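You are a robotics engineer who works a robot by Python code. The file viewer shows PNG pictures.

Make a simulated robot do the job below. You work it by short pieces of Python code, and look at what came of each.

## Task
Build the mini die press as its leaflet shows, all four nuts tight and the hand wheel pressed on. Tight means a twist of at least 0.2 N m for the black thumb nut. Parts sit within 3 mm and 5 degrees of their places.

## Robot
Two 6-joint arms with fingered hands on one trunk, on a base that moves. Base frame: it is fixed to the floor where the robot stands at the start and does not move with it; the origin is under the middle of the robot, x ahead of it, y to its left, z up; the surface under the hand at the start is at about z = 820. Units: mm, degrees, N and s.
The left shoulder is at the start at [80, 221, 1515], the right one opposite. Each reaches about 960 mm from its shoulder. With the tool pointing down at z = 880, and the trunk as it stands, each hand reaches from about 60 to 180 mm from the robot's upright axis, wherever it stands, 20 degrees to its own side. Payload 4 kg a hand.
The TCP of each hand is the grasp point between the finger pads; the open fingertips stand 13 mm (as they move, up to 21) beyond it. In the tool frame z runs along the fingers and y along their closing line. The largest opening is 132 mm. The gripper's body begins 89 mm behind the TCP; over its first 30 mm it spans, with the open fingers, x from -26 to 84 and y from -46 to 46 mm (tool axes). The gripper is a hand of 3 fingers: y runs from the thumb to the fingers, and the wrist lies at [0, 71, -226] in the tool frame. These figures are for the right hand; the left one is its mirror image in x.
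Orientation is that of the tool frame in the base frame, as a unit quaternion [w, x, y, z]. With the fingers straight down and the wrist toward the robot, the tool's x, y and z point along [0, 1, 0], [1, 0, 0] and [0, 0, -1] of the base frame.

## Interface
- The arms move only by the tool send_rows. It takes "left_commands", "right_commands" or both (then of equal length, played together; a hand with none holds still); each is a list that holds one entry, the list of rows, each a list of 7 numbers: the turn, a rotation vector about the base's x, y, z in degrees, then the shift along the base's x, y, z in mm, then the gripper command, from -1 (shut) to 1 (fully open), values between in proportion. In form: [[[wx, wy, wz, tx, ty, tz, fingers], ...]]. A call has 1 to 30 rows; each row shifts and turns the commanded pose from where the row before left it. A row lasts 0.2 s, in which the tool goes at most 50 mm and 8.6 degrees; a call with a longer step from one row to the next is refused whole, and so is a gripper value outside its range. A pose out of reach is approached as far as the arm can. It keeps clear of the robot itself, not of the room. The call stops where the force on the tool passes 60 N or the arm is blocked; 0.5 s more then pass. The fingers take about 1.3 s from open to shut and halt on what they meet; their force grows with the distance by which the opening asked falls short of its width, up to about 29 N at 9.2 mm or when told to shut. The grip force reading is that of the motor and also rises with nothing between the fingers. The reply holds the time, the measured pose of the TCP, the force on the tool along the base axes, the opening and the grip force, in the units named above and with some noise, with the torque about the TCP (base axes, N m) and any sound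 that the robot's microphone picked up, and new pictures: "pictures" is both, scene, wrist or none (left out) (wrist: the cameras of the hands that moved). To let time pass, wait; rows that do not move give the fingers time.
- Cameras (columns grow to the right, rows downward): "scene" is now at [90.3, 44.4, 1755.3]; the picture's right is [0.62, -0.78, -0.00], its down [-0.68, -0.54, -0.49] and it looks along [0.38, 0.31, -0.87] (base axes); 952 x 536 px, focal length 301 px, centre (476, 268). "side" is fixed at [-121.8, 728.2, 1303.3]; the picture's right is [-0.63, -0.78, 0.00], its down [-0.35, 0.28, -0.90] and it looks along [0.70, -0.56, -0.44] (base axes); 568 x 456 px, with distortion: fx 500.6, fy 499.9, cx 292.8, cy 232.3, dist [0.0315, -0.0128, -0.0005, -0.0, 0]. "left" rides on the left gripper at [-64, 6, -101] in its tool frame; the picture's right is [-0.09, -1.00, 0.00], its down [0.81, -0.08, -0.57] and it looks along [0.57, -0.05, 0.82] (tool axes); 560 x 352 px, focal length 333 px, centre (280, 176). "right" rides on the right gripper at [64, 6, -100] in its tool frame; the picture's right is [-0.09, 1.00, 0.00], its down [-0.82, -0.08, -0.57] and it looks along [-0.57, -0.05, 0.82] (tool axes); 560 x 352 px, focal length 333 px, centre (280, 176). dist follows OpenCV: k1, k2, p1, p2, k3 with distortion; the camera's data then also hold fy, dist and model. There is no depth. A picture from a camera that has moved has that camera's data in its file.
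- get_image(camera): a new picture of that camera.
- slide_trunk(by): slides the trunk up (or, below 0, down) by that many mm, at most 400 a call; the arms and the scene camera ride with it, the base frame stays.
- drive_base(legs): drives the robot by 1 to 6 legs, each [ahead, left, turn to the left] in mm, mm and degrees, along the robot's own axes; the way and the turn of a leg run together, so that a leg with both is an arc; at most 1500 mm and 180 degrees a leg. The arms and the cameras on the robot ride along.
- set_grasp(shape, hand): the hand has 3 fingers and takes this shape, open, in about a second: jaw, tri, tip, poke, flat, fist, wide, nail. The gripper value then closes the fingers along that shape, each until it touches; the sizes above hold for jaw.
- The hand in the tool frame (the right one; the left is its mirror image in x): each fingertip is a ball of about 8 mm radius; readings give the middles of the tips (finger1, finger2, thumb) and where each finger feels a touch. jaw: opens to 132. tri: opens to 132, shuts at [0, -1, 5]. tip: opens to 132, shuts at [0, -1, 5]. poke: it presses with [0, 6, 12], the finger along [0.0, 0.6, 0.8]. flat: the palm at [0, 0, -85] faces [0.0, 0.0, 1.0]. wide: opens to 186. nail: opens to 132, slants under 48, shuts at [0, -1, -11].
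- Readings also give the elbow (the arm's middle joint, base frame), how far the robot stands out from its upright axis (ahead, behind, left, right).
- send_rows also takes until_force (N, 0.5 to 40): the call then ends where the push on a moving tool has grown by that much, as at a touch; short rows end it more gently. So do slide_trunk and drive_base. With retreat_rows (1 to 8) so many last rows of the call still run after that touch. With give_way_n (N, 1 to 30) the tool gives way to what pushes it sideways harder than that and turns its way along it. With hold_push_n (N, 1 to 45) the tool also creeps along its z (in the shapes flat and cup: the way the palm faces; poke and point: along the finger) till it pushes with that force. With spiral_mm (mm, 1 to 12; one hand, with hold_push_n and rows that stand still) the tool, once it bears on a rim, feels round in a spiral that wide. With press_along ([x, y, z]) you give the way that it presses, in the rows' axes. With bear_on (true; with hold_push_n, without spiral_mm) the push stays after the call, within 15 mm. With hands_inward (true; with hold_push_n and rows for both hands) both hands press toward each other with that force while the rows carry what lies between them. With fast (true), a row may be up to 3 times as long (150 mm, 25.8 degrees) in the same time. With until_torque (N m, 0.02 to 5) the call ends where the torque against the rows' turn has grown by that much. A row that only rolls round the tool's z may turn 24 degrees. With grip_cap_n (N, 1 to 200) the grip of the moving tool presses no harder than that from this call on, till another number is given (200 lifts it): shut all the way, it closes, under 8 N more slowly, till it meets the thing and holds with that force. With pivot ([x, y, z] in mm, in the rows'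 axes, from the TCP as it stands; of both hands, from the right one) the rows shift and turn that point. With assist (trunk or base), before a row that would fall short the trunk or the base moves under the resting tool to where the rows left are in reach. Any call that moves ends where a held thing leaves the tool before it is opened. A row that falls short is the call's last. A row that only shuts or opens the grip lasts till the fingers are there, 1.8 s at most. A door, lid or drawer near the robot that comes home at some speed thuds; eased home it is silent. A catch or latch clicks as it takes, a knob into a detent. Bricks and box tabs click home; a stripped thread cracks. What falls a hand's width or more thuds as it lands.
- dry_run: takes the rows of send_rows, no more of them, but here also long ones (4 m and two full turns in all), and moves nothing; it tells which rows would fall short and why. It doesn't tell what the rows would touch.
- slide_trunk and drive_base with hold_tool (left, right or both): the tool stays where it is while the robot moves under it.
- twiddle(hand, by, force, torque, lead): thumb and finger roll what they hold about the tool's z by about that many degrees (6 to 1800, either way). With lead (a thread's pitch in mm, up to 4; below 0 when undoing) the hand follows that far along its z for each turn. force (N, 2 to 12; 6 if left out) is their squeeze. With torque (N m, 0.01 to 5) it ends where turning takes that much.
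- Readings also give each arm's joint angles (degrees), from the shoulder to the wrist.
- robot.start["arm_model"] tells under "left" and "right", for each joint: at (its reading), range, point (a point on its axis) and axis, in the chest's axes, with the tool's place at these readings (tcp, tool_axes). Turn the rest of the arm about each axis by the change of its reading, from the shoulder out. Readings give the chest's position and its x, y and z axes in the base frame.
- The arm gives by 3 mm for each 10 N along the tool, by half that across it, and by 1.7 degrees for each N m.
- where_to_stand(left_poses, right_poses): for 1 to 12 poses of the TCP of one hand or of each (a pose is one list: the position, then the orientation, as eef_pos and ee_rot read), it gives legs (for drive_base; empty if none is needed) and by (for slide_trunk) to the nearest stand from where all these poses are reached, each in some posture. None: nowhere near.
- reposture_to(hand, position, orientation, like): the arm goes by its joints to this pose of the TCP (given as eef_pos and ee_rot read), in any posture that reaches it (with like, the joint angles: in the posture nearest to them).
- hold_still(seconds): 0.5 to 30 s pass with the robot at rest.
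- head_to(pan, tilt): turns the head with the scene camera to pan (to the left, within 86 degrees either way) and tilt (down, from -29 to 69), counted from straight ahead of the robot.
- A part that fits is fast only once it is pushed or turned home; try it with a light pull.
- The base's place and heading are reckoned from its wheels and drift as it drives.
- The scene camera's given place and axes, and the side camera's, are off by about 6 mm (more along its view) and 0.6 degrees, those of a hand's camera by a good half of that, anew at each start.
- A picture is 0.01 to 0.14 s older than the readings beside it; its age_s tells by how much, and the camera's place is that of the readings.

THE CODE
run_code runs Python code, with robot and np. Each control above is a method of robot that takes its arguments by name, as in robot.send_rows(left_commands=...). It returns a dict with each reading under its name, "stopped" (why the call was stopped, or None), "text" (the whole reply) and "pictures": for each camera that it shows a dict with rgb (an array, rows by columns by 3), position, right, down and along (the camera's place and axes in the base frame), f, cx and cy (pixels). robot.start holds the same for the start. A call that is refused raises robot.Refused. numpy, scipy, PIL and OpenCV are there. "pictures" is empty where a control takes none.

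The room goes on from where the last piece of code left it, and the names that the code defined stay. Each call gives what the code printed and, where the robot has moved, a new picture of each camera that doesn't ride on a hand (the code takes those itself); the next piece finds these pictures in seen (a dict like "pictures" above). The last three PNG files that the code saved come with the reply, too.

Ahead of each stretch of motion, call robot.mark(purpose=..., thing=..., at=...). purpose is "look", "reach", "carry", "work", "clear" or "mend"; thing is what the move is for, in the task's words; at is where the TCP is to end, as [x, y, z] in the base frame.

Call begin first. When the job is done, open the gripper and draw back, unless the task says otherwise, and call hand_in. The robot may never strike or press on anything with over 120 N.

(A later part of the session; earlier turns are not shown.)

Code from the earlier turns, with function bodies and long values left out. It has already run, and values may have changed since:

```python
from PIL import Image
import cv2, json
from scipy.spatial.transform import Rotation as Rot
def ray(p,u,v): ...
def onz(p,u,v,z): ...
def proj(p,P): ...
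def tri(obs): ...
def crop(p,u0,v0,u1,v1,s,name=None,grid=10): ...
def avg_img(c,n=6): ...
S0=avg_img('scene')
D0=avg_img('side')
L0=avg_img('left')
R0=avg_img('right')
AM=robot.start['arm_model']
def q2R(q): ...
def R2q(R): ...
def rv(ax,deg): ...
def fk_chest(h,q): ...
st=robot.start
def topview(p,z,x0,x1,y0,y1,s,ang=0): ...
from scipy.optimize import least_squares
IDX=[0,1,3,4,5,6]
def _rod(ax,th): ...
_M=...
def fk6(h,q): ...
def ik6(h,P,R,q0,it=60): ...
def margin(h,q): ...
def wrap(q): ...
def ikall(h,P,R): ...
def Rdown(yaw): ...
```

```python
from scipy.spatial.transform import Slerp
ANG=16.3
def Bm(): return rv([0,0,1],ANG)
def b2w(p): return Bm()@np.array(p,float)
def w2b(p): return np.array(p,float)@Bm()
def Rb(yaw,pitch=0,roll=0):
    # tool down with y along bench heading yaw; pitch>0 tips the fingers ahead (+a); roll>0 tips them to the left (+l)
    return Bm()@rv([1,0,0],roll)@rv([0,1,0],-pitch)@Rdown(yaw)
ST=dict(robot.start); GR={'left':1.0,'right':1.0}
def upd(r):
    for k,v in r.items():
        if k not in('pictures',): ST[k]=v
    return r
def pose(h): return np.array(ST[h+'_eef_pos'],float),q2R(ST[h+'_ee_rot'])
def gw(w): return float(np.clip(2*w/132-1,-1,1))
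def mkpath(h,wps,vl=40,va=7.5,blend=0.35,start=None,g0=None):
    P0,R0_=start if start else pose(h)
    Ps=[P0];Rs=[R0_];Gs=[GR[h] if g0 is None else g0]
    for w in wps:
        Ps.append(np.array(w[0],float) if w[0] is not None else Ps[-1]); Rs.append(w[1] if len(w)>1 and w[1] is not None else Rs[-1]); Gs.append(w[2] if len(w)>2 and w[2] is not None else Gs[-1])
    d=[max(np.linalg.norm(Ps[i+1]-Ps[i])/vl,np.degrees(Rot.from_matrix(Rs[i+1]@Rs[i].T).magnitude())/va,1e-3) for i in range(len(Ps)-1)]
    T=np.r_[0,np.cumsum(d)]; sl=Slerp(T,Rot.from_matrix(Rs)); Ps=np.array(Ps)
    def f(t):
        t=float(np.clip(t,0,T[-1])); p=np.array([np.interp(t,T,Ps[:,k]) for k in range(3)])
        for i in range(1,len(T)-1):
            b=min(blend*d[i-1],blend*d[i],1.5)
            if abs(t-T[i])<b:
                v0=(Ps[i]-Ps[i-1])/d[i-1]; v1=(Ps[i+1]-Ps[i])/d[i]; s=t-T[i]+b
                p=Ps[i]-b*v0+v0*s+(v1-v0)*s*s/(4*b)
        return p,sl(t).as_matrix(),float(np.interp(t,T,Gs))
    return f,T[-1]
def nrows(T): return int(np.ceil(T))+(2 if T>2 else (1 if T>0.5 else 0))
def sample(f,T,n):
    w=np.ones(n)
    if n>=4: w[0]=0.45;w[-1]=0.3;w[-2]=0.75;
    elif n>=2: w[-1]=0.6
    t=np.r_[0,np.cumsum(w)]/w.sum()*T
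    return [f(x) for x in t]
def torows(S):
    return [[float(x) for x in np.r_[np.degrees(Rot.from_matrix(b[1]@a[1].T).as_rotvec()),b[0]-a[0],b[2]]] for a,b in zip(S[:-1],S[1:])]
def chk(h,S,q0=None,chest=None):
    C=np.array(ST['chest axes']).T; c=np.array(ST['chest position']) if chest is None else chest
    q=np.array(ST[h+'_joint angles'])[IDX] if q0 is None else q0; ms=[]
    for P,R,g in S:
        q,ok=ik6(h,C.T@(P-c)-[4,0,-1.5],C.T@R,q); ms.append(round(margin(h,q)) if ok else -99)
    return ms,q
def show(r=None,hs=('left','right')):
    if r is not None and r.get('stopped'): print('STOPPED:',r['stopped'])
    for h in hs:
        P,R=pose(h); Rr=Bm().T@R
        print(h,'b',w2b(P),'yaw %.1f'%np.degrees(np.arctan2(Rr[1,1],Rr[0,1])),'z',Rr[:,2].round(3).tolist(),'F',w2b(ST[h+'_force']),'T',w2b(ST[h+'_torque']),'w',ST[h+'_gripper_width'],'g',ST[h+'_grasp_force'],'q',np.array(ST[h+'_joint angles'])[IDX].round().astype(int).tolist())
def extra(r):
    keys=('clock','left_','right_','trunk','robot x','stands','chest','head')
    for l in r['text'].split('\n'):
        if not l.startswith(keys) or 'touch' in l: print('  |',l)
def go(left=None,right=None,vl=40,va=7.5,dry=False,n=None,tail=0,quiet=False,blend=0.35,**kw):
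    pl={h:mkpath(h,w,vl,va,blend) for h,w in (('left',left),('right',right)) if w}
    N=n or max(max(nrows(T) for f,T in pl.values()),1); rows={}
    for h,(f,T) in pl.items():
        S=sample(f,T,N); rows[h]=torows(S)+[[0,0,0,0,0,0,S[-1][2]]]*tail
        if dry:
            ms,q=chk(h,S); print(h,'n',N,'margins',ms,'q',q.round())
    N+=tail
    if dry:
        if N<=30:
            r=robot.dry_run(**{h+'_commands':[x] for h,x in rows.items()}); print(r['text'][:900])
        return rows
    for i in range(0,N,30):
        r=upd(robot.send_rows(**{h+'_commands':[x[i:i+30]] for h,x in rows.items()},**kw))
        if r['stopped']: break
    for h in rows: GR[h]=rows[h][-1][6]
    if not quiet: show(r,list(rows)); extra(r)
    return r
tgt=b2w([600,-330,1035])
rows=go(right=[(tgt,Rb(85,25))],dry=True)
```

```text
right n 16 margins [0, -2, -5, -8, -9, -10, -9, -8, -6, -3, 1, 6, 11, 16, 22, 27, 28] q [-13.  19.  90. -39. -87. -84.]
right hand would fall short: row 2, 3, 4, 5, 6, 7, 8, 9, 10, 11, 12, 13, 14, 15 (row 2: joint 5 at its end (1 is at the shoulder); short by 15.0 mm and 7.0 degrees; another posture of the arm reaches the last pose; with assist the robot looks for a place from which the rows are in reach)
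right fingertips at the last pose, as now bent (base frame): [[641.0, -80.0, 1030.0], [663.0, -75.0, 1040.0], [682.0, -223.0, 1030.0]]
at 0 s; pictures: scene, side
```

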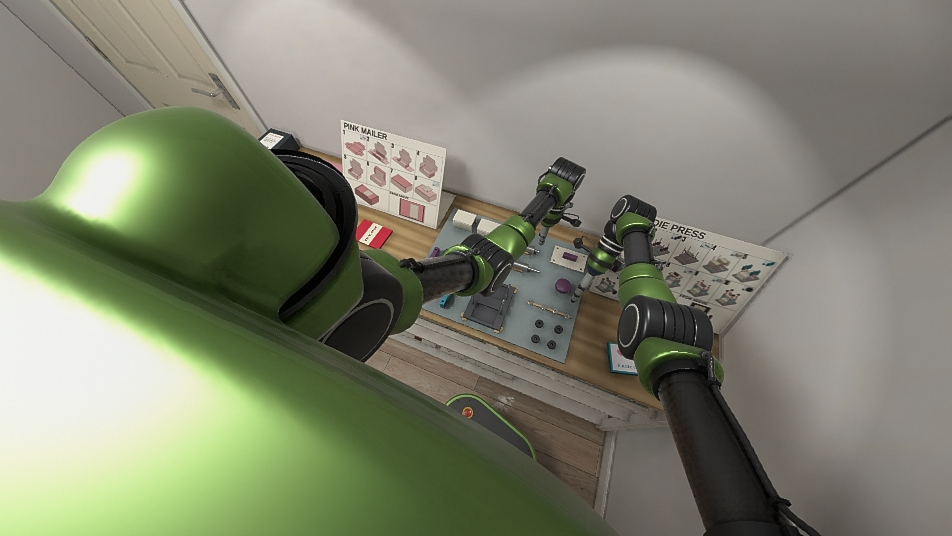

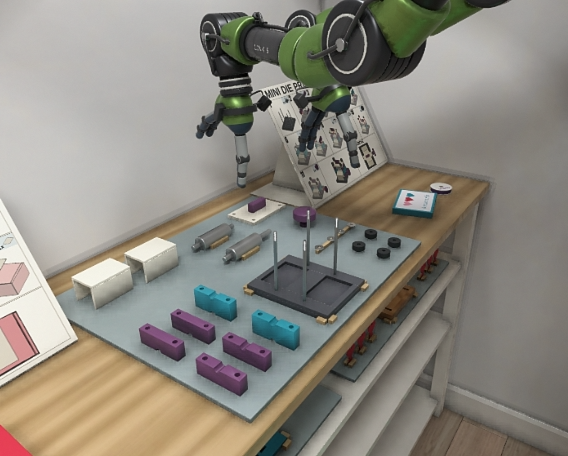

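```python
OFF=np.array([4,0,-1.5])
def fkw(h,q):
    C=np.array(ST['chest axes']).T; c=np.array(ST['chest position'])
    p,r,pts,axs=fk6(h,q); return C@(p+OFF)+c,C@r,pts@C.T+c
def qnow(h): return np.array(ST[h+'_joint angles'])[IDX]
def ikw(h,P,R,q0=None):
    C=np.array(ST['chest axes']).T; c=np.array(ST['chest position'])
    return ik6(h,C.T@(P-c)-OFF,C.T@R,qnow(h) if q0 is None else q0)
def jwps(h,P,R,g=None,qg=None,k=6,q0=None,lin=0.0,P0=None):
    q0=qnow(h) if q0 is None else q0
    q1,ok=ikw(h,P,R,q0 if qg is None else qg); assert ok
    out=[]; Pa=fkw(h,q0)[0]
    for i in range(1,k+1):
        s=i/k; p,r,_=fkw(h,q0+(q1-q0)*s)
        p=(1-lin)*p+lin*(Pa+(P-Pa)*s)
        out.append((p,r,None if g is None else GR[h]+(g-GR[h])*s))
    out[-1]=(P,R,g)
    return out
w=jwps('right',tgt,Rb(85,25),qg=[-13,19,90,-39,-87,-84])
for p,r,g in w: print(w2b(p),w2b(p+r@[0,82,5]),w2b(p+r@[0,-82,5]),w2b(p+r@[84,0,-100]))
rows=go(right=w,dry=True)
```

```text
[ 630.59 -157.8   974.81] [ 711.64 -161.34  987.72] [ 551.72 -153.67  952.16] [ 611.43  -79.81 1077.8 ]
[ 653.53 -183.36  975.51] [ 728.77 -164.88 1002.83] [ 582.02 -200.7   938.97] [ 595.61 -113.46 1069.4 ]
[ 661.18 -211.83  983.68] [ 723.53 -170.76 1017.96] [ 603.41 -251.32  940.64] [ 573.08 -155.66 1062.03]
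[ 653.86 -244.81  996.28] [ 698.82 -183.59 1027.59] [ 613.74 -304.37  956.38] [ 546.29 -206.34 1059.56]
[ 632.99 -283.99 1012.72] [ 659.17 -208.34 1031.19] [ 611.49 -358.46  985.48] [ 516.13 -263.49 1067.31]
[ 600. -330. 1035.] [ 608.59 -248.31 1033.49] [ 595.64 -411.69 1027.45] [ 481.9  -322.68 1090.27]
right n 18 margins [0, 0, 1, 3, 5, 6, 8, 10, 12, 14, 15, 17, 19, 21, 23, 24, 26, 28, 28] q [-13.  19.  90. -39. -87. -84.]
every row is in reach
right fingertips at the last pose, as now bent (base frame): [[641.0, -79.0, 1030.0], [663.0, -75.0, 1040.0], [682.0, -223.0, 1030.0]]
at 0 s; pictures: scene, side
```

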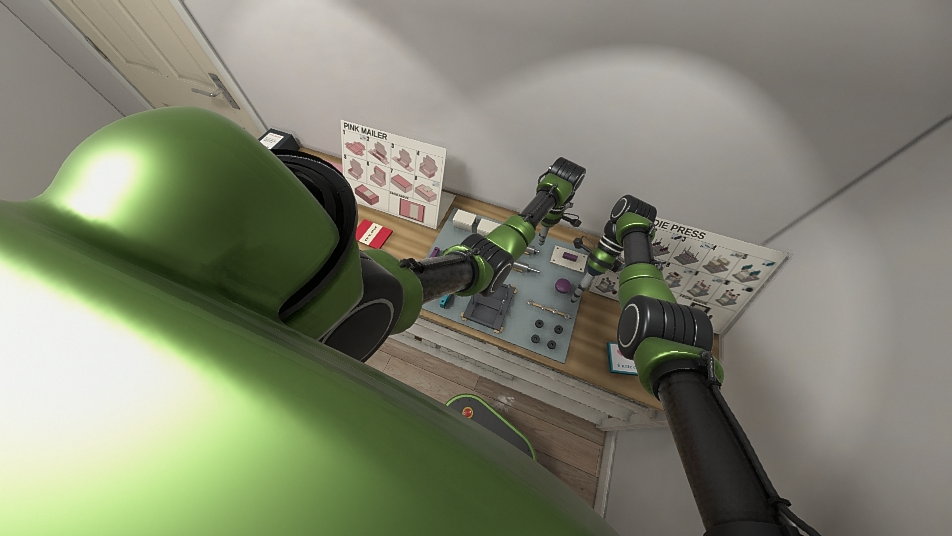

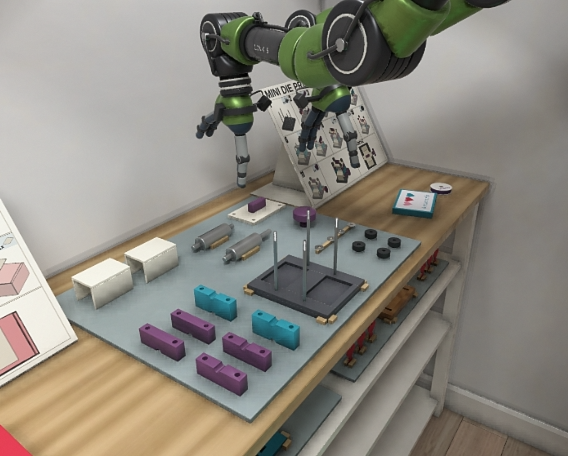

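```python
w=jwps('right',tgt,Rb(85,25),qg=[-13,19,90,-39,-87,-84],lin=0.75)
for p,r,g in w: print(w2b(p),w2b(p+r@[0,82,5]))
f,T=mkpath('right',w); ms,q=chk('right',sample(f,T,nrows(T))); print(ms)
if min(ms)>=0:
    robot.mark(purpose='look',thing='leaflet',at=tgt.tolist())
    go(right=w)
    R1=avg_img('right')
    Image.fromarray(R1['rgb'][::-1,::-1]).resize((1680,1056),Image.LANCZOS).save('a.png')
```

```text
[ 603.99 -164.66  989.25] [ 685.05 -168.2  1002.16]
[ 610.46 -195.51  995.57] [ 685.7  -177.02 1022.89]
[ 613.1  -227.08 1003.75] [ 675.45 -186.01 1038.03]
[ 612.   -259.79 1013.04] [ 656.96 -198.57 1044.35]
[ 607.52 -294.04 1023.29] [ 633.7  -218.39 1041.76]
[ 600. -330. 1035.] [ 608.59 -248.31 1033.49]
[0, -3, -5, -5, -5, -3, -2, 0, 3, 6, 8, 11, 14, 17, 20, 23, 25, 28, 28]
at 0 s; pictures: none, as the robot has not moved
```

```python
w=[(b2w([618,-160,992]),Rb(-2,22)),(b2w([615,-240,1012]),Rb(40,29)),(tgt,Rb(85,25))]
for p,r in w: print(w2b(p),w2b(p+r@[0,82,5]))
f,T=mkpath('right',w); ms,q=chk('right',sample(f,T,nrows(T))); print(ms)
if min(ms)>=0:
    robot.mark(purpose='look',thing='leaflet',at=tgt.tolist())
    go(right=w)
    R1=avg_img('right')
    Image.fromarray(R1['rgb'][::-1,::-1]).resize((1680,1056),Image.LANCZOS).save('a.png')
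```

```text
[ 618. -160.  992.] [ 695.86 -162.86 1018.06]
[ 615. -240. 1012.] [ 672.36 -187.29 1038.08]
[ 600. -330. 1035.] [ 608.59 -248.31 1033.49]
[0, -2, -4, -3, -1, 0, 0, 0, 1, 3, 6, 8, 10, 13, 16, 20, 24, 27, 28]
at 0 s; pictures: none, as the robot has not moved
```

```python
def leafd(pb): # distance in front of the leaflet (bench coords)
    d=-((pb[0]-648)*np.cos(np.radians(30))-(pb[2]-830)*np.sin(np.radians(30)))
    return np.hypot(max(d,0),max(pb[1]+165,0))
q0=qnow('right'); q1,_=ikw('right',tgt,Rb(85,25),[-13,19,90,-39,-87,-84])
best=None
import itertools
for ex in itertools.product([0.6,1,1.6],[0.6,1,1.6],[0.6,1],[0.6,1],[1,1.6,2.2],[0.6,1]):
    ss=np.linspace(0,1,9); out=[fkw('right',q0+(q1-q0)*s**np.array(ex))[:2] for s in ss]
    cl=min(leafd(w2b(p+r@[0,82,5])) for p,r in out); L=sum(np.linalg.norm(a[0]-b[0]) for a,b in zip(out[:-1],out[1:])); zmin=min((p+r@[0,-82,5])[2] for p,r in out)
    sc=min(cl,50)-0.15*L+0.1*min(zmin,950)
    if best is None or sc>best[0]: best=(sc,ex,cl,L,zmin,out)
print(best[:5])
w=[(p,r) for p,r in best[5][1:-1]]+[(tgt,Rb(85,25))]
for p,r in w: print(w2b(p),w2b(p+r@[0,82,5]),w2b(p+r@[0,-82,5]))
f,T=mkpath('right',w); ms,q=chk('right',sample(f,T,nrows(T))); print(ms)
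```

```text
(np.float64(112.22336566726823), (1.6, 0.6, 0.6, 0.6, 2.2, 0.6), np.float64(50.00557067265354), np.float64(217.4336152828128), np.float64(948.3840795969014))
[ 612.17 -152.38  975.14] [ 691.75 -136.33  987.73] [ 534.57 -167.44  952.78]
[ 610.94 -168.94  976.34] [ 682.99 -134.    994.7 ] [ 541.34 -202.46  948.38]
[ 607.29 -188.41  980.03] [ 670.04 -139.71 1000.99] [ 547.25 -235.51  949.59]
[ 603.66 -210.94  985.58] [ 656.21 -151.5  1006.89] [ 554.04 -268.76  954.85]
[ 600.96 -236.53  993.16] [ 642.72 -168.52 1012.65] [ 562.37 -303.07  964.31]
[ 599.5  -265.11 1003.34] [ 630.12 -190.41 1018.59] [ 572.33 -338.65  978.78]
[ 599.25 -296.44 1016.94] [ 618.67 -217.05 1025.25] [ 583.63 -375.17  999.4 ]
[ 600. -330. 1035.] [ 608.59 -248.31 1033.49] [ 595.64 -411.69 1027.45]
[0, -1, -2, -2, -2, -1, 0, 0, 1, 3, 5, 8, 11, 15, 19, 23, 27, 28]
at 0 s; pictures: none, as the robot has not moved
```

```python
best=None
for ex in itertools.product([0.6,1,1.6,2.2],[0.6,1,1.6],[0.6,1],[0.6,1],[1,1.3],[0.45,0.6,1]):
    ss=np.linspace(0,1,13)**1.4; out=[fkw('right',q0+(q1-q0)*s**np.array(ex))[:2] for s in ss]
    cl=min(leafd(w2b(p+r@[0,82,5])) for p,r in out); L=sum(np.linalg.norm(a[0]-b[0]) for a,b in zip(out[:-1],out[1:])); zmin=min((p+r@[0,-82,5])[2] for p,r in out)
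    sc=min(cl,50)-0.15*L+0.1*min(zmin,950)
    if best is None or sc>best[0]: best=(sc,ex,cl,L,zmin,out)
print(best[:5])
w=[(p,r) for p,r in best[5][1:-1]]+[(tgt,Rb(85,25))]
f,T=mkpath('right',w); ms,q=chk('right',sample(f,T,nrows(T))); print(ms)
if min(ms)>=-1 and best[2]>40:
    robot.mark(purpose='look',thing='leaflet',at=tgt.tolist())
    go(right=w)
    R1=avg_img('right')
    Image.fromarray(R1['rgb'][::-1,::-1]).resize((1680,1056),Image.LANCZOS).save('a.png')
```

```text
(np.float64(110.10152128630966), (0.6, 0.6, 0.6, 0.6, 1.3, 0.45), np.float64(49.468566043802774), np.float64(225.20813082654143), np.float64(944.141748664881))
[0, -1, -1, -1, -1, 0, 1, 2, 3, 5, 7, 9, 12, 15, 18, 21, 25, 27, 28]
right b [ 596.29 -330.55 1034.8 ] yaw 85.3 z [0.421, -0.002, -0.907] F [-1.05 -0.74  0.1 ] T [-0.01 -0.02 -0.01] w 131.9 g 0.0 q [-13, 18, 91, -39, -87, -84]
  | right joints allow a turn about the tool's z of: [50.0, -80.0]
at 5 s; pictures: scene, side, a.png
```

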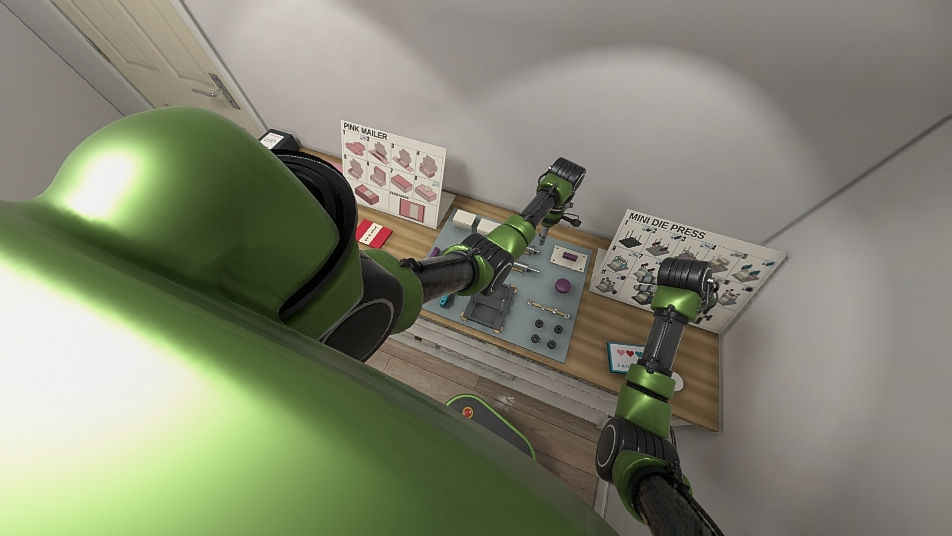

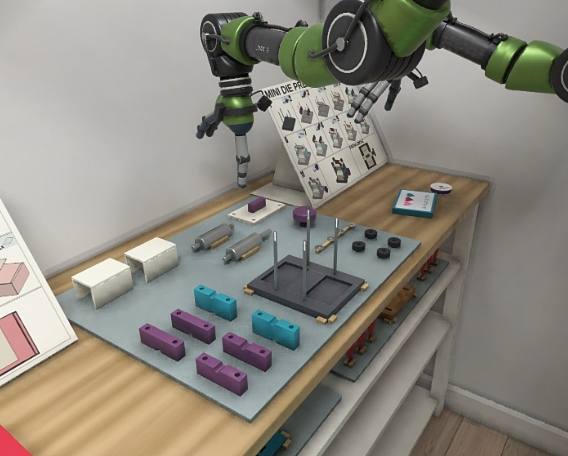

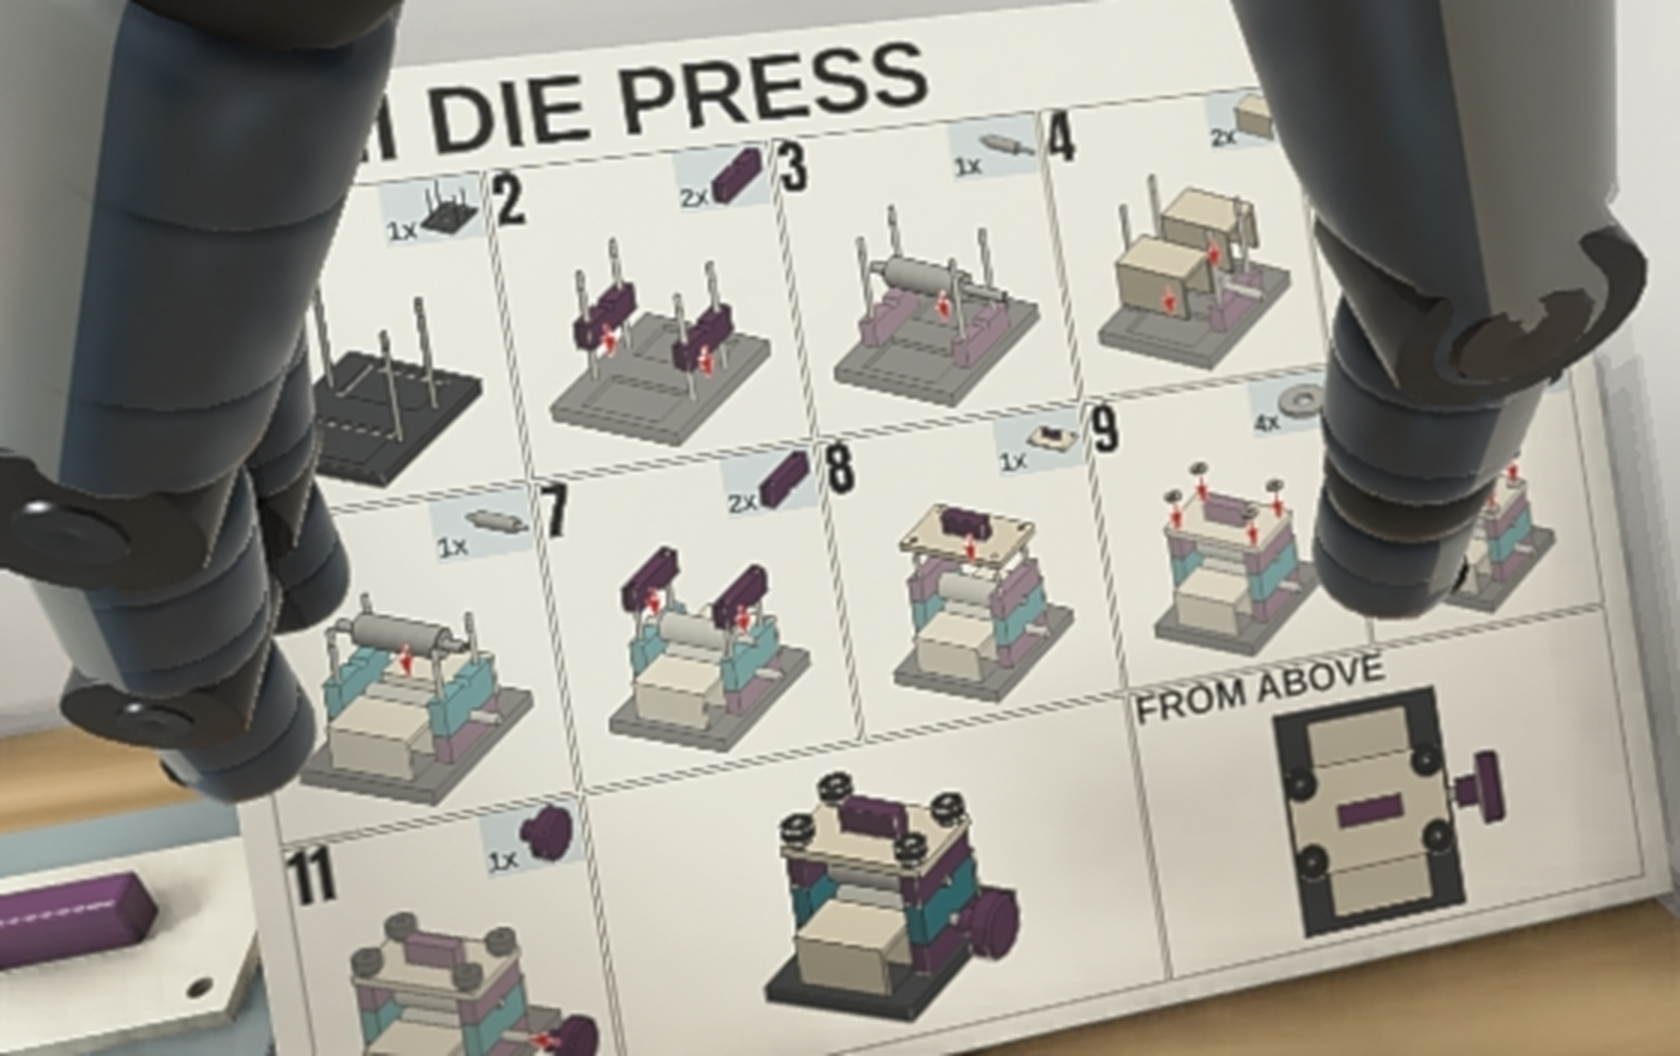

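```python
R1=avg_img('right',12)
A=R1['rgb'][::-1,::-1]
crop(A,160,30,440,170,6,'a.png',grid=0)
crop(A,90,130,450,275,5,'b.png',grid=0)
crop(A,90,210,520,352,4,'c.png',grid=0)
S1=avg_img('scene'); D1=avg_img('side')
```

```text
at 5 s; pictures: a.png, b.png, c.png
```

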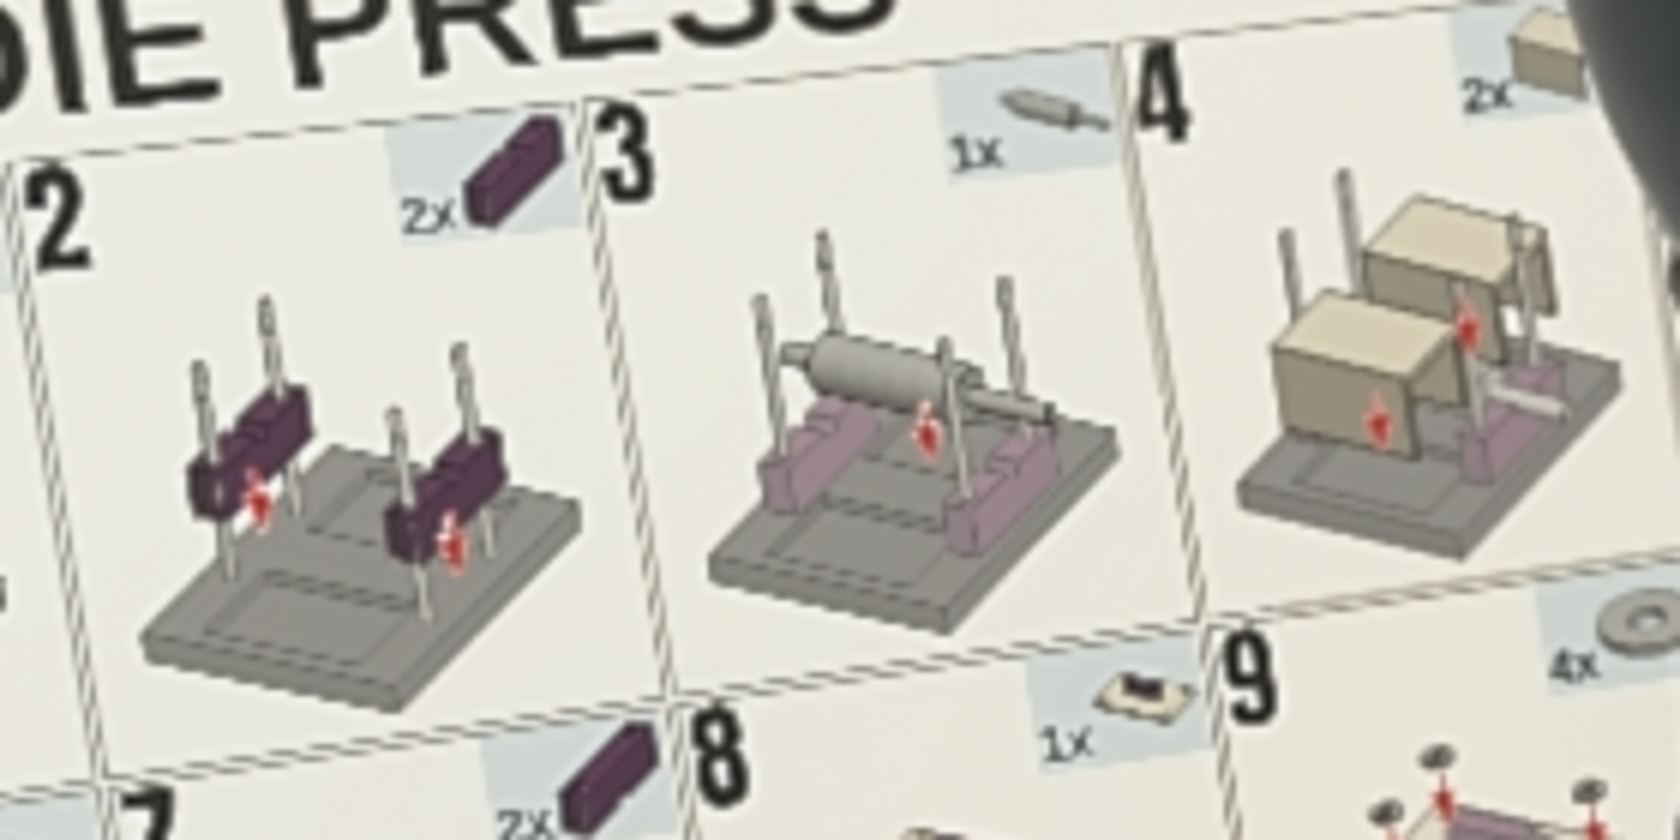

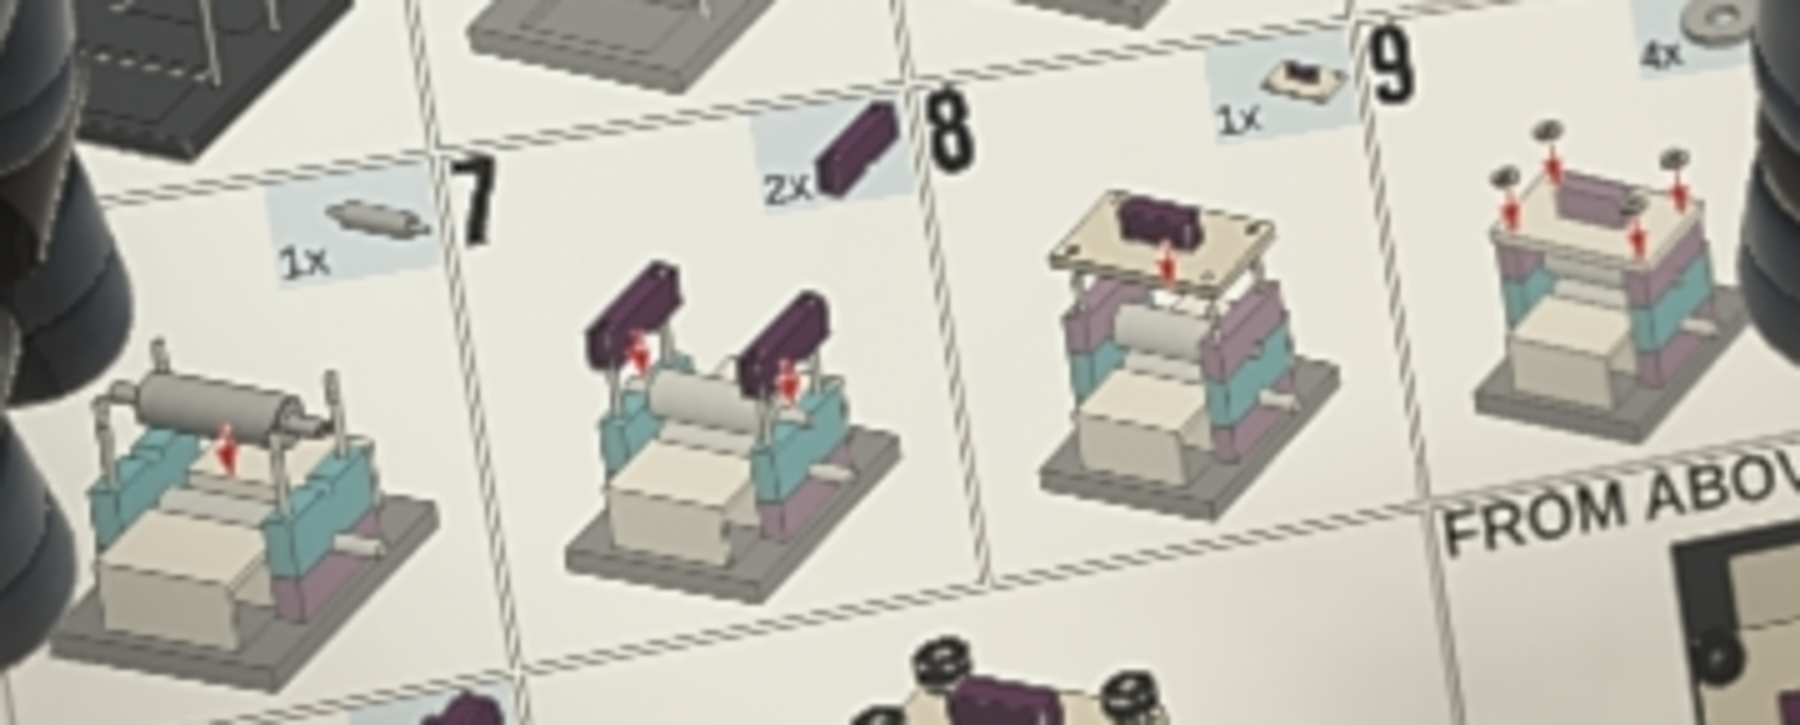

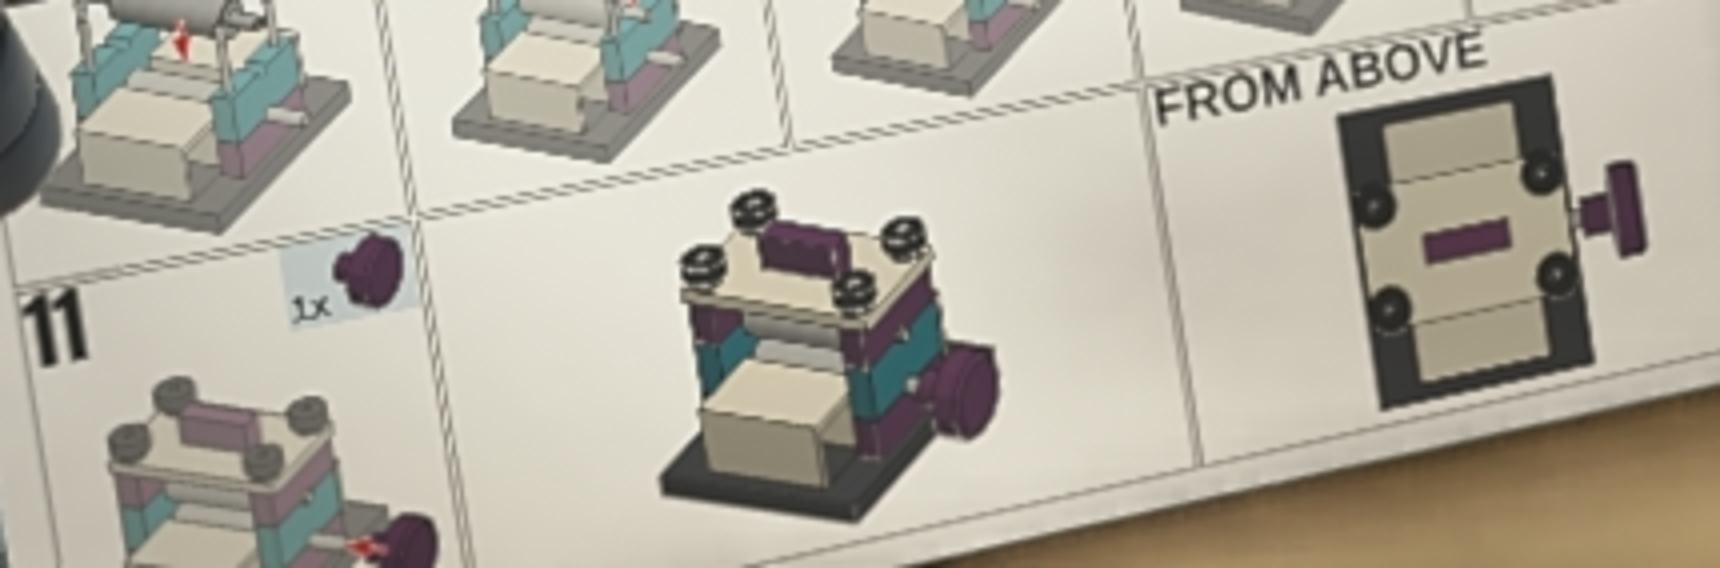

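```python
crop(D1,235,200,410,330,9,'a.png')
crop(S1,430,230,600,370,8,'b.png')
crop(R0,0,0,360,170,4.5,'c.png')
```

```text
at 5 s; pictures: a.png, b.png, c.png
```

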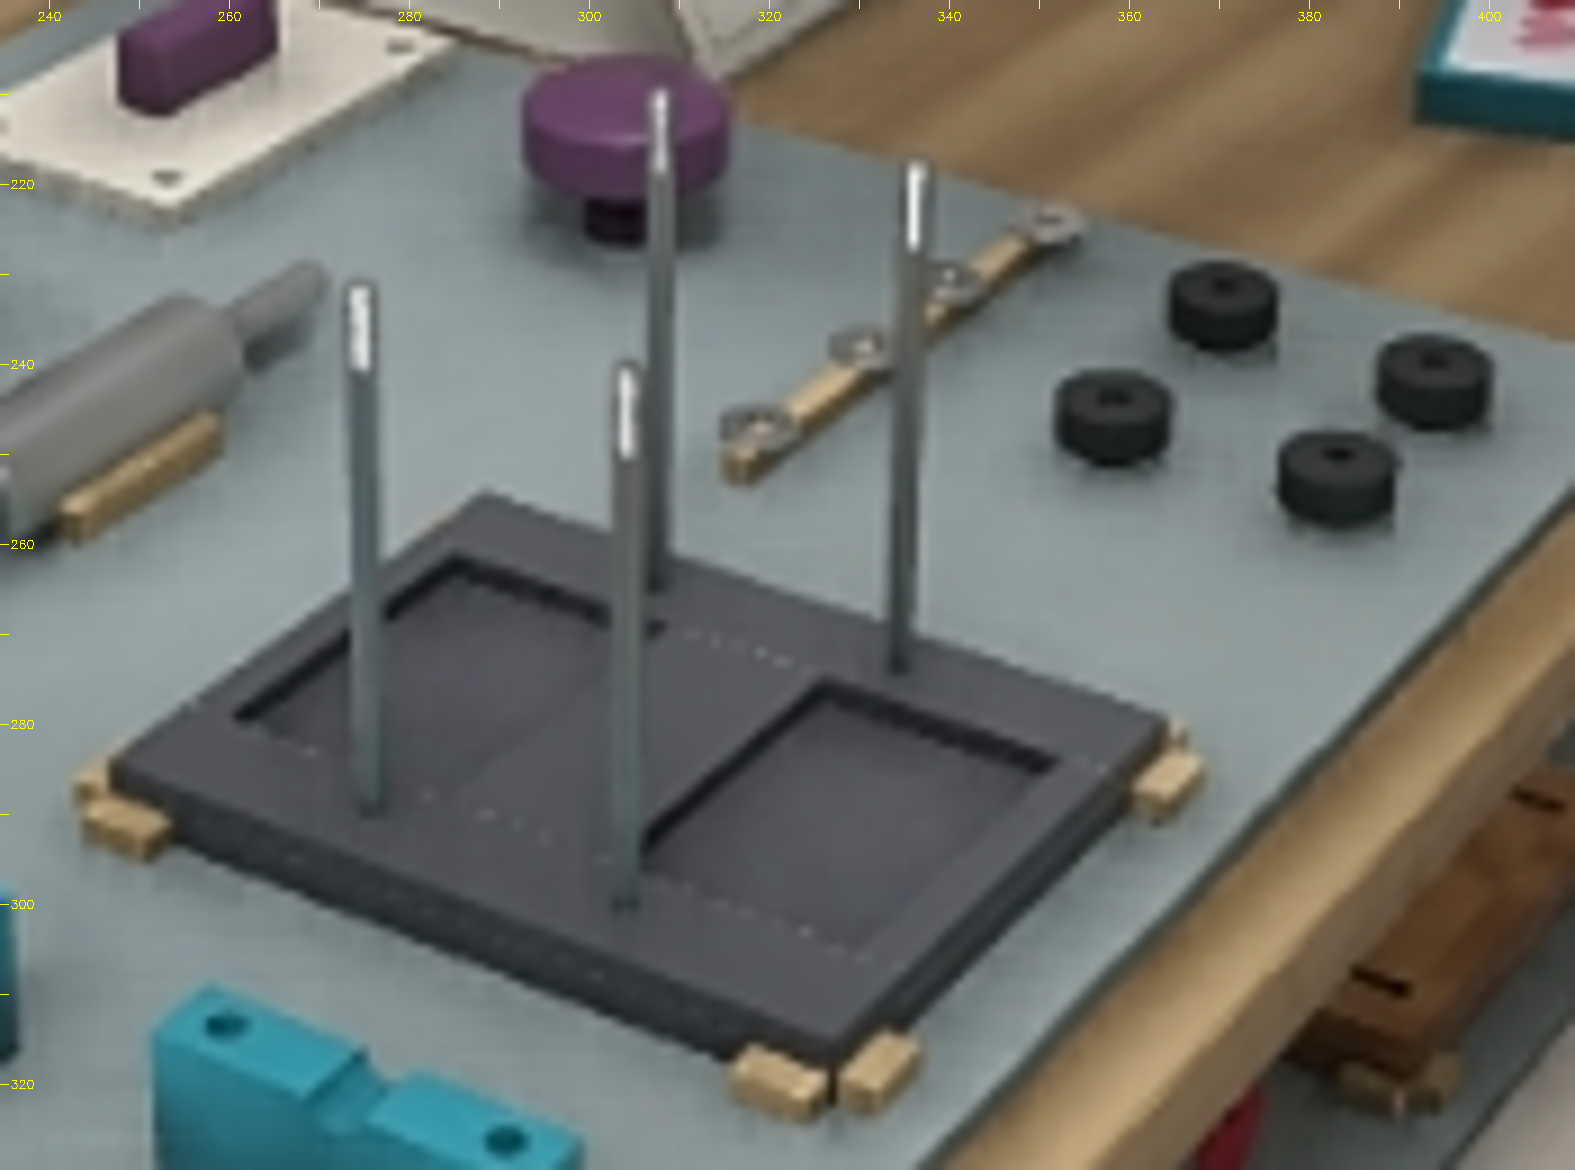

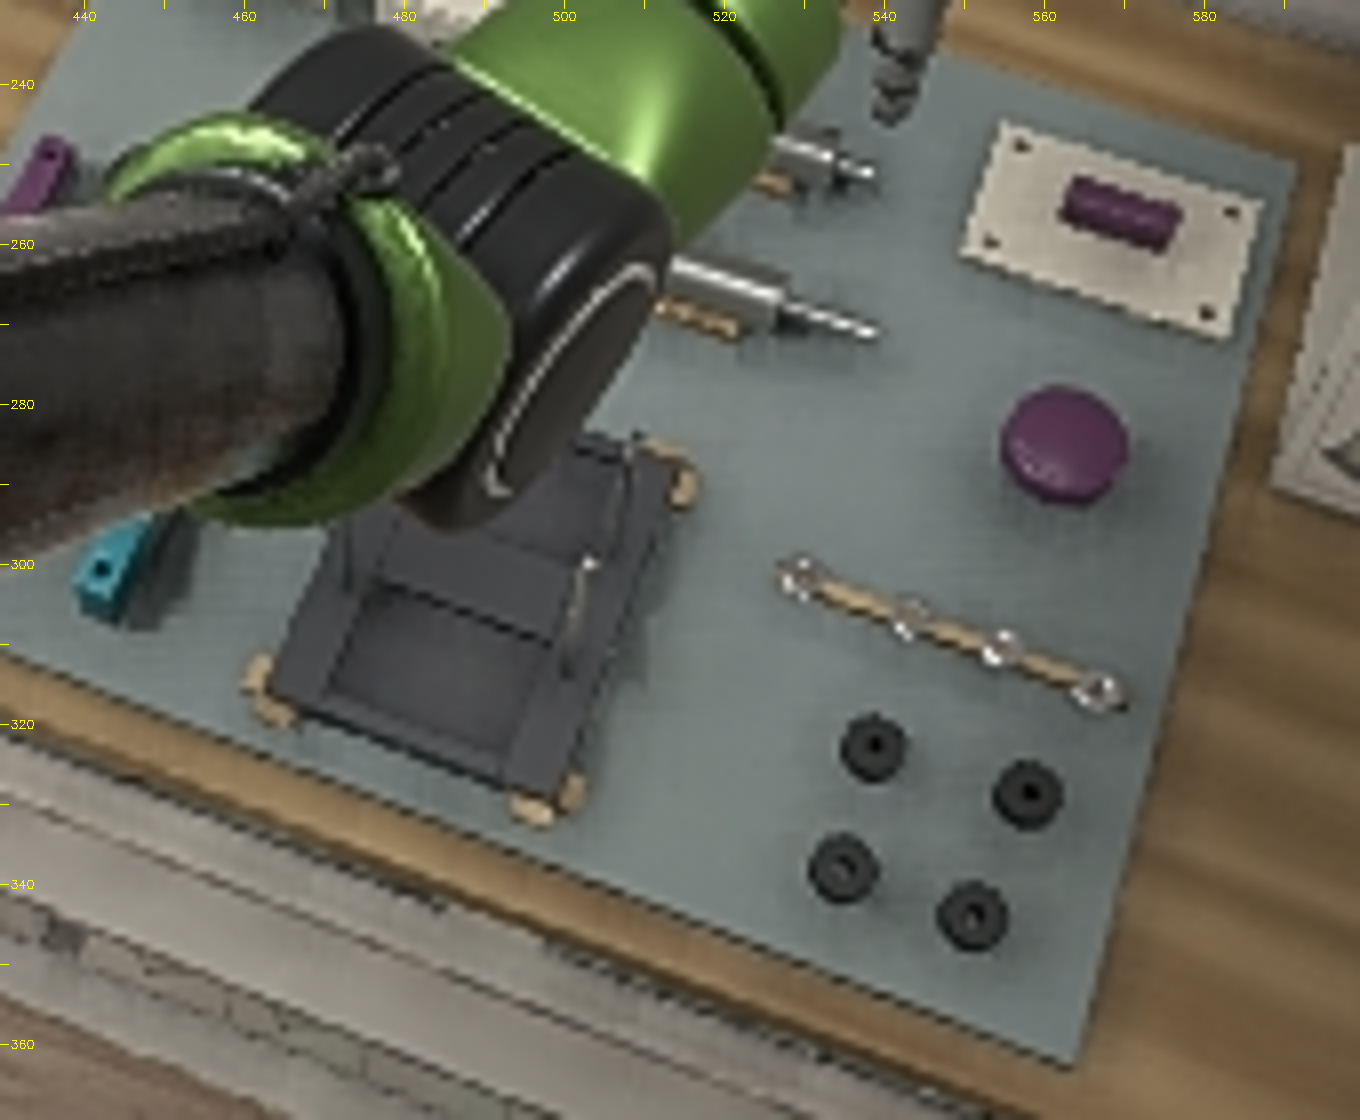

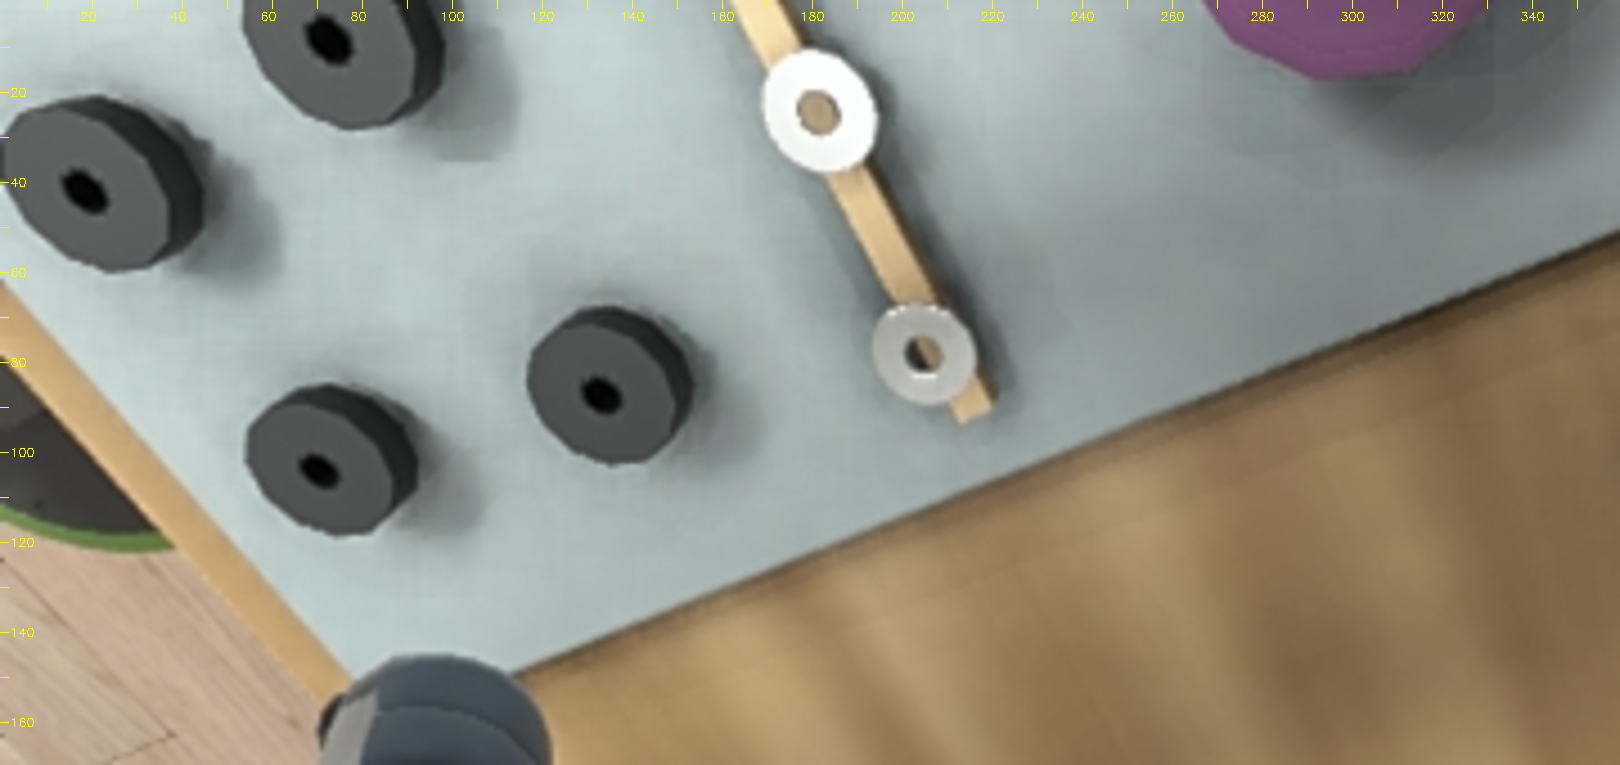

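```python
def crop(p,u0,v0,u1,v1,s,name=None,grid=10,marks=None):
    im=Image.fromarray(p['rgb'] if isinstance(p,dict) else p).crop((u0,v0,u1,v1)).resize((int((u1-u0)*s),int((v1-v0)*s)),Image.BICUBIC)
    a=np.array(im)
    if grid:
        for u in range((u0//grid+1)*grid,u1,grid):
            x=int((u-u0)*s); cv2.line(a,(x,0),(x,8),(255,255,0),1)
            if u%(2*grid)==0: cv2.putText(a,str(u),(x-12,20),0,0.4,(255,255,0),1)
        for v in range((v0//grid+1)*grid,v1,grid):
            y=int((v-v0)*s); cv2.line(a,(0,y),(8,y),(255,255,0),1)
            if v%(2*grid)==0: cv2.putText(a,str(v),(10,y+4),0,0.4,(255,255,0),1)
    for m in (marks or []):
        m=np.atleast_2d(m); xy=((m-[u0,v0])*s-0.5)
        if len(m)==1: cv2.drawMarker(a,tuple(int(round(t)) for t in xy[0]),(255,0,0),cv2.MARKER_CROSS,9,1)
        else: cv2.polylines(a,[(xy*16).round().astype(np.int32)],False,(255,0,0),1,cv2.LINE_AA,4)
    if name: Image.fromarray(a).save(name)
    return a
def corr(p,c):
    M=np.c_[p['right'],p['down'],p['along']]; U,_,V=np.linalg.svd(M); M=U@V
    M2=M@Rot.from_rotvec(np.radians(c[:3])).as_matrix()
    q=dict(p); q['position']=np.array(p['position'])+M@c[3:6]; q['right'],q['down'],q['along']=M2.T
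    return q
OBS=[]
def add(cam,p,u0,v0,s,d,sig=0.4):
    for k,(x,y) in d.items(): OBS.append((cam,p,k,np.array([u0+x/s,v0+y/s]),sig))
add('side',D1,235,200,9,dict(nBL=(1114,397),nBR=(1224,286),nFL=(1338,454),nFR=(1434,359),w1=(757,428),w2=(862,347),w3=(948,280),w4=(1052,222),rtFR=(917,162),rtBR=(660,91),rbFR=(899,668),rbFL=(626,907),tpFL=(166,177),tpFR=(400,46),wh=(627,97),bpFR=(1168,718)))
add('side',D0,40,170,4,dict(mFR=(1525,288),tpBL=(776,177),t1F=(1005,627),c2B=(429,632)))
add('scene',S1,430,230,8,dict(nBL=(875,744),nBR=(1030,792),nFL=(843,866),nFR=(974,913),w1=(800,577),w2=(911,621),w3=(1001,648),w4=(1098,691),rtFR=(589,563),rbFR=(567,670),rbFL=(348,588),tpBL=(1021,146),tpFL=(991,242),tpFR=(1207,313),wh=(1065,439),mFR=(1075,1068),t1F=(101,568),c2B=(52,154)))
add('right',R0,0,0,4.5,dict(nBL=(330,41),nFL=(86,191),nFR=(319,470),nBR=(601,396),w3=(818,111),w4=(924,353)))
add('left',L0,0,0,2,dict(tpBL=(715,10)),0.7)
add('right',R1,0,0,3,dict(tpFR=(1680-200,1056-987)),0.7)
CAMS=['side','scene','left','right']; CAL={c:np.zeros(6) for c in CAMS}
def BA(OBS,extra_res=None,verbose=True):
    keys=sorted({o[2] for o in OBS if sum(1 for x in OBS if x[2]==o[2])>1})
    ob=[o for o in OBS if o[2] in keys]
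    X0=np.array([tri([(o[1],*o[3]) for o in ob if o[2]==k])[0] for k in keys])
    def res(x):
        c={n:x[6*i:6*i+6] for i,n in enumerate(CAMS)}; X=dict(zip(keys,x[24:].reshape(-1,3)))
        cache={}; r=[]
        for cam,p,k,uv,sig in ob:
            if id(p) not in cache: cache[id(p)]=corr(p,c[cam])
            r.append((proj(cache[id(p)],X[k])-uv)/sig)
        for n in CAMS:
            s=1 if n in('side','scene') else 0.55
            r.append(c[n]/(s*np.array([.4,.4,.4,4,4,7])))
        if extra_res: r.append(extra_res(X))
        return np.concatenate(r)
    s=least_squares(res,np.r_[np.concatenate([CAL[c] for c in CAMS]),X0.ravel()],loss='soft_l1')
    c={n:s.x[6*i:6*i+6] for i,n in enumerate(CAMS)}; X=dict(zip(keys,s.x[24:].reshape(-1,3)))
    if verbose:
        for n in CAMS: print(n,c[n])
        r=s.fun[:2*len(ob)].reshape(-1,2)
        print('rms',np.sqrt((r**2).mean()),[(o[0],o[2],e.round(1).tolist()) for o,e in zip(ob,r) if np.abs(e).max()>2])
    return c,X
def ex0(X):
    r=[]
    for g in (['nBL','nBR','nFL','nFR'],['w1','w2','w3','w4'],['tpBL','tpFL','tpFR'],['rbFR','rbFL']):
        z=np.array([X[k][2] for k in g]); r+=list((z-z.mean())/0.3)
    r+=list((X['rtFR']-X['rbFR'])[:2]/0.3)
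    return np.array(r)
CAL,X=BA(OBS,ex0)
for k in X: print(k,w2b(X[k]))
```

```text
side [-0.35  0.03  0.22  1.25  1.4   1.7 ]
scene [ 0.38  0.2  -0.19  3.07 -1.38 -2.54]
left [-0.01  0.01  0.01  0.2   0.23  0.22]
right [ 0.06 -0.07  0.05 -0.26 -1.11 -6.36]
rms 0.3790596819552298 [('scene', 'w2', [-0.3, -2.1])]
c2B [595.53 369.36 850.85]
mFR [ 387.18 -159.75  823.26]
nBL [473.95 -52.47 839.96]
nBR [ 478.58 -113.83  839.97]
nFL [422.51 -55.34 839.96]
nFR [ 423.82 -106.66  840.01]
rbFL [455.6  168.08 838.81]
rbFR [456.23  71.17 838.93]
rtFR [456.23  71.2  948.56]
t1F [418.18 259.21 860.  ]
tpBL [778.29 -32.96 832.99]
tpFL [723.43 -34.1  833.04]
tpFR [ 724.01 -131.47  833.02]
w1 [534.56  -3.19 835.18]
w2 [535.48 -49.89 835.12]
w3 [535.78 -88.57 835.21]
w4 [ 532.25 -128.94  835.16]
wh [623.44 -85.95 860.76]
at 5 s; pictures: none, as the robot has not moved
```

```python
crop(D1,130,275,310,400,9,'a.png')
crop(D1,60,190,290,315,7,'b.png')
crop(L0,330,0,560,352,3.2,'c.png')
```

```text
at 5 s; pictures: a.png, b.png, c.png
```

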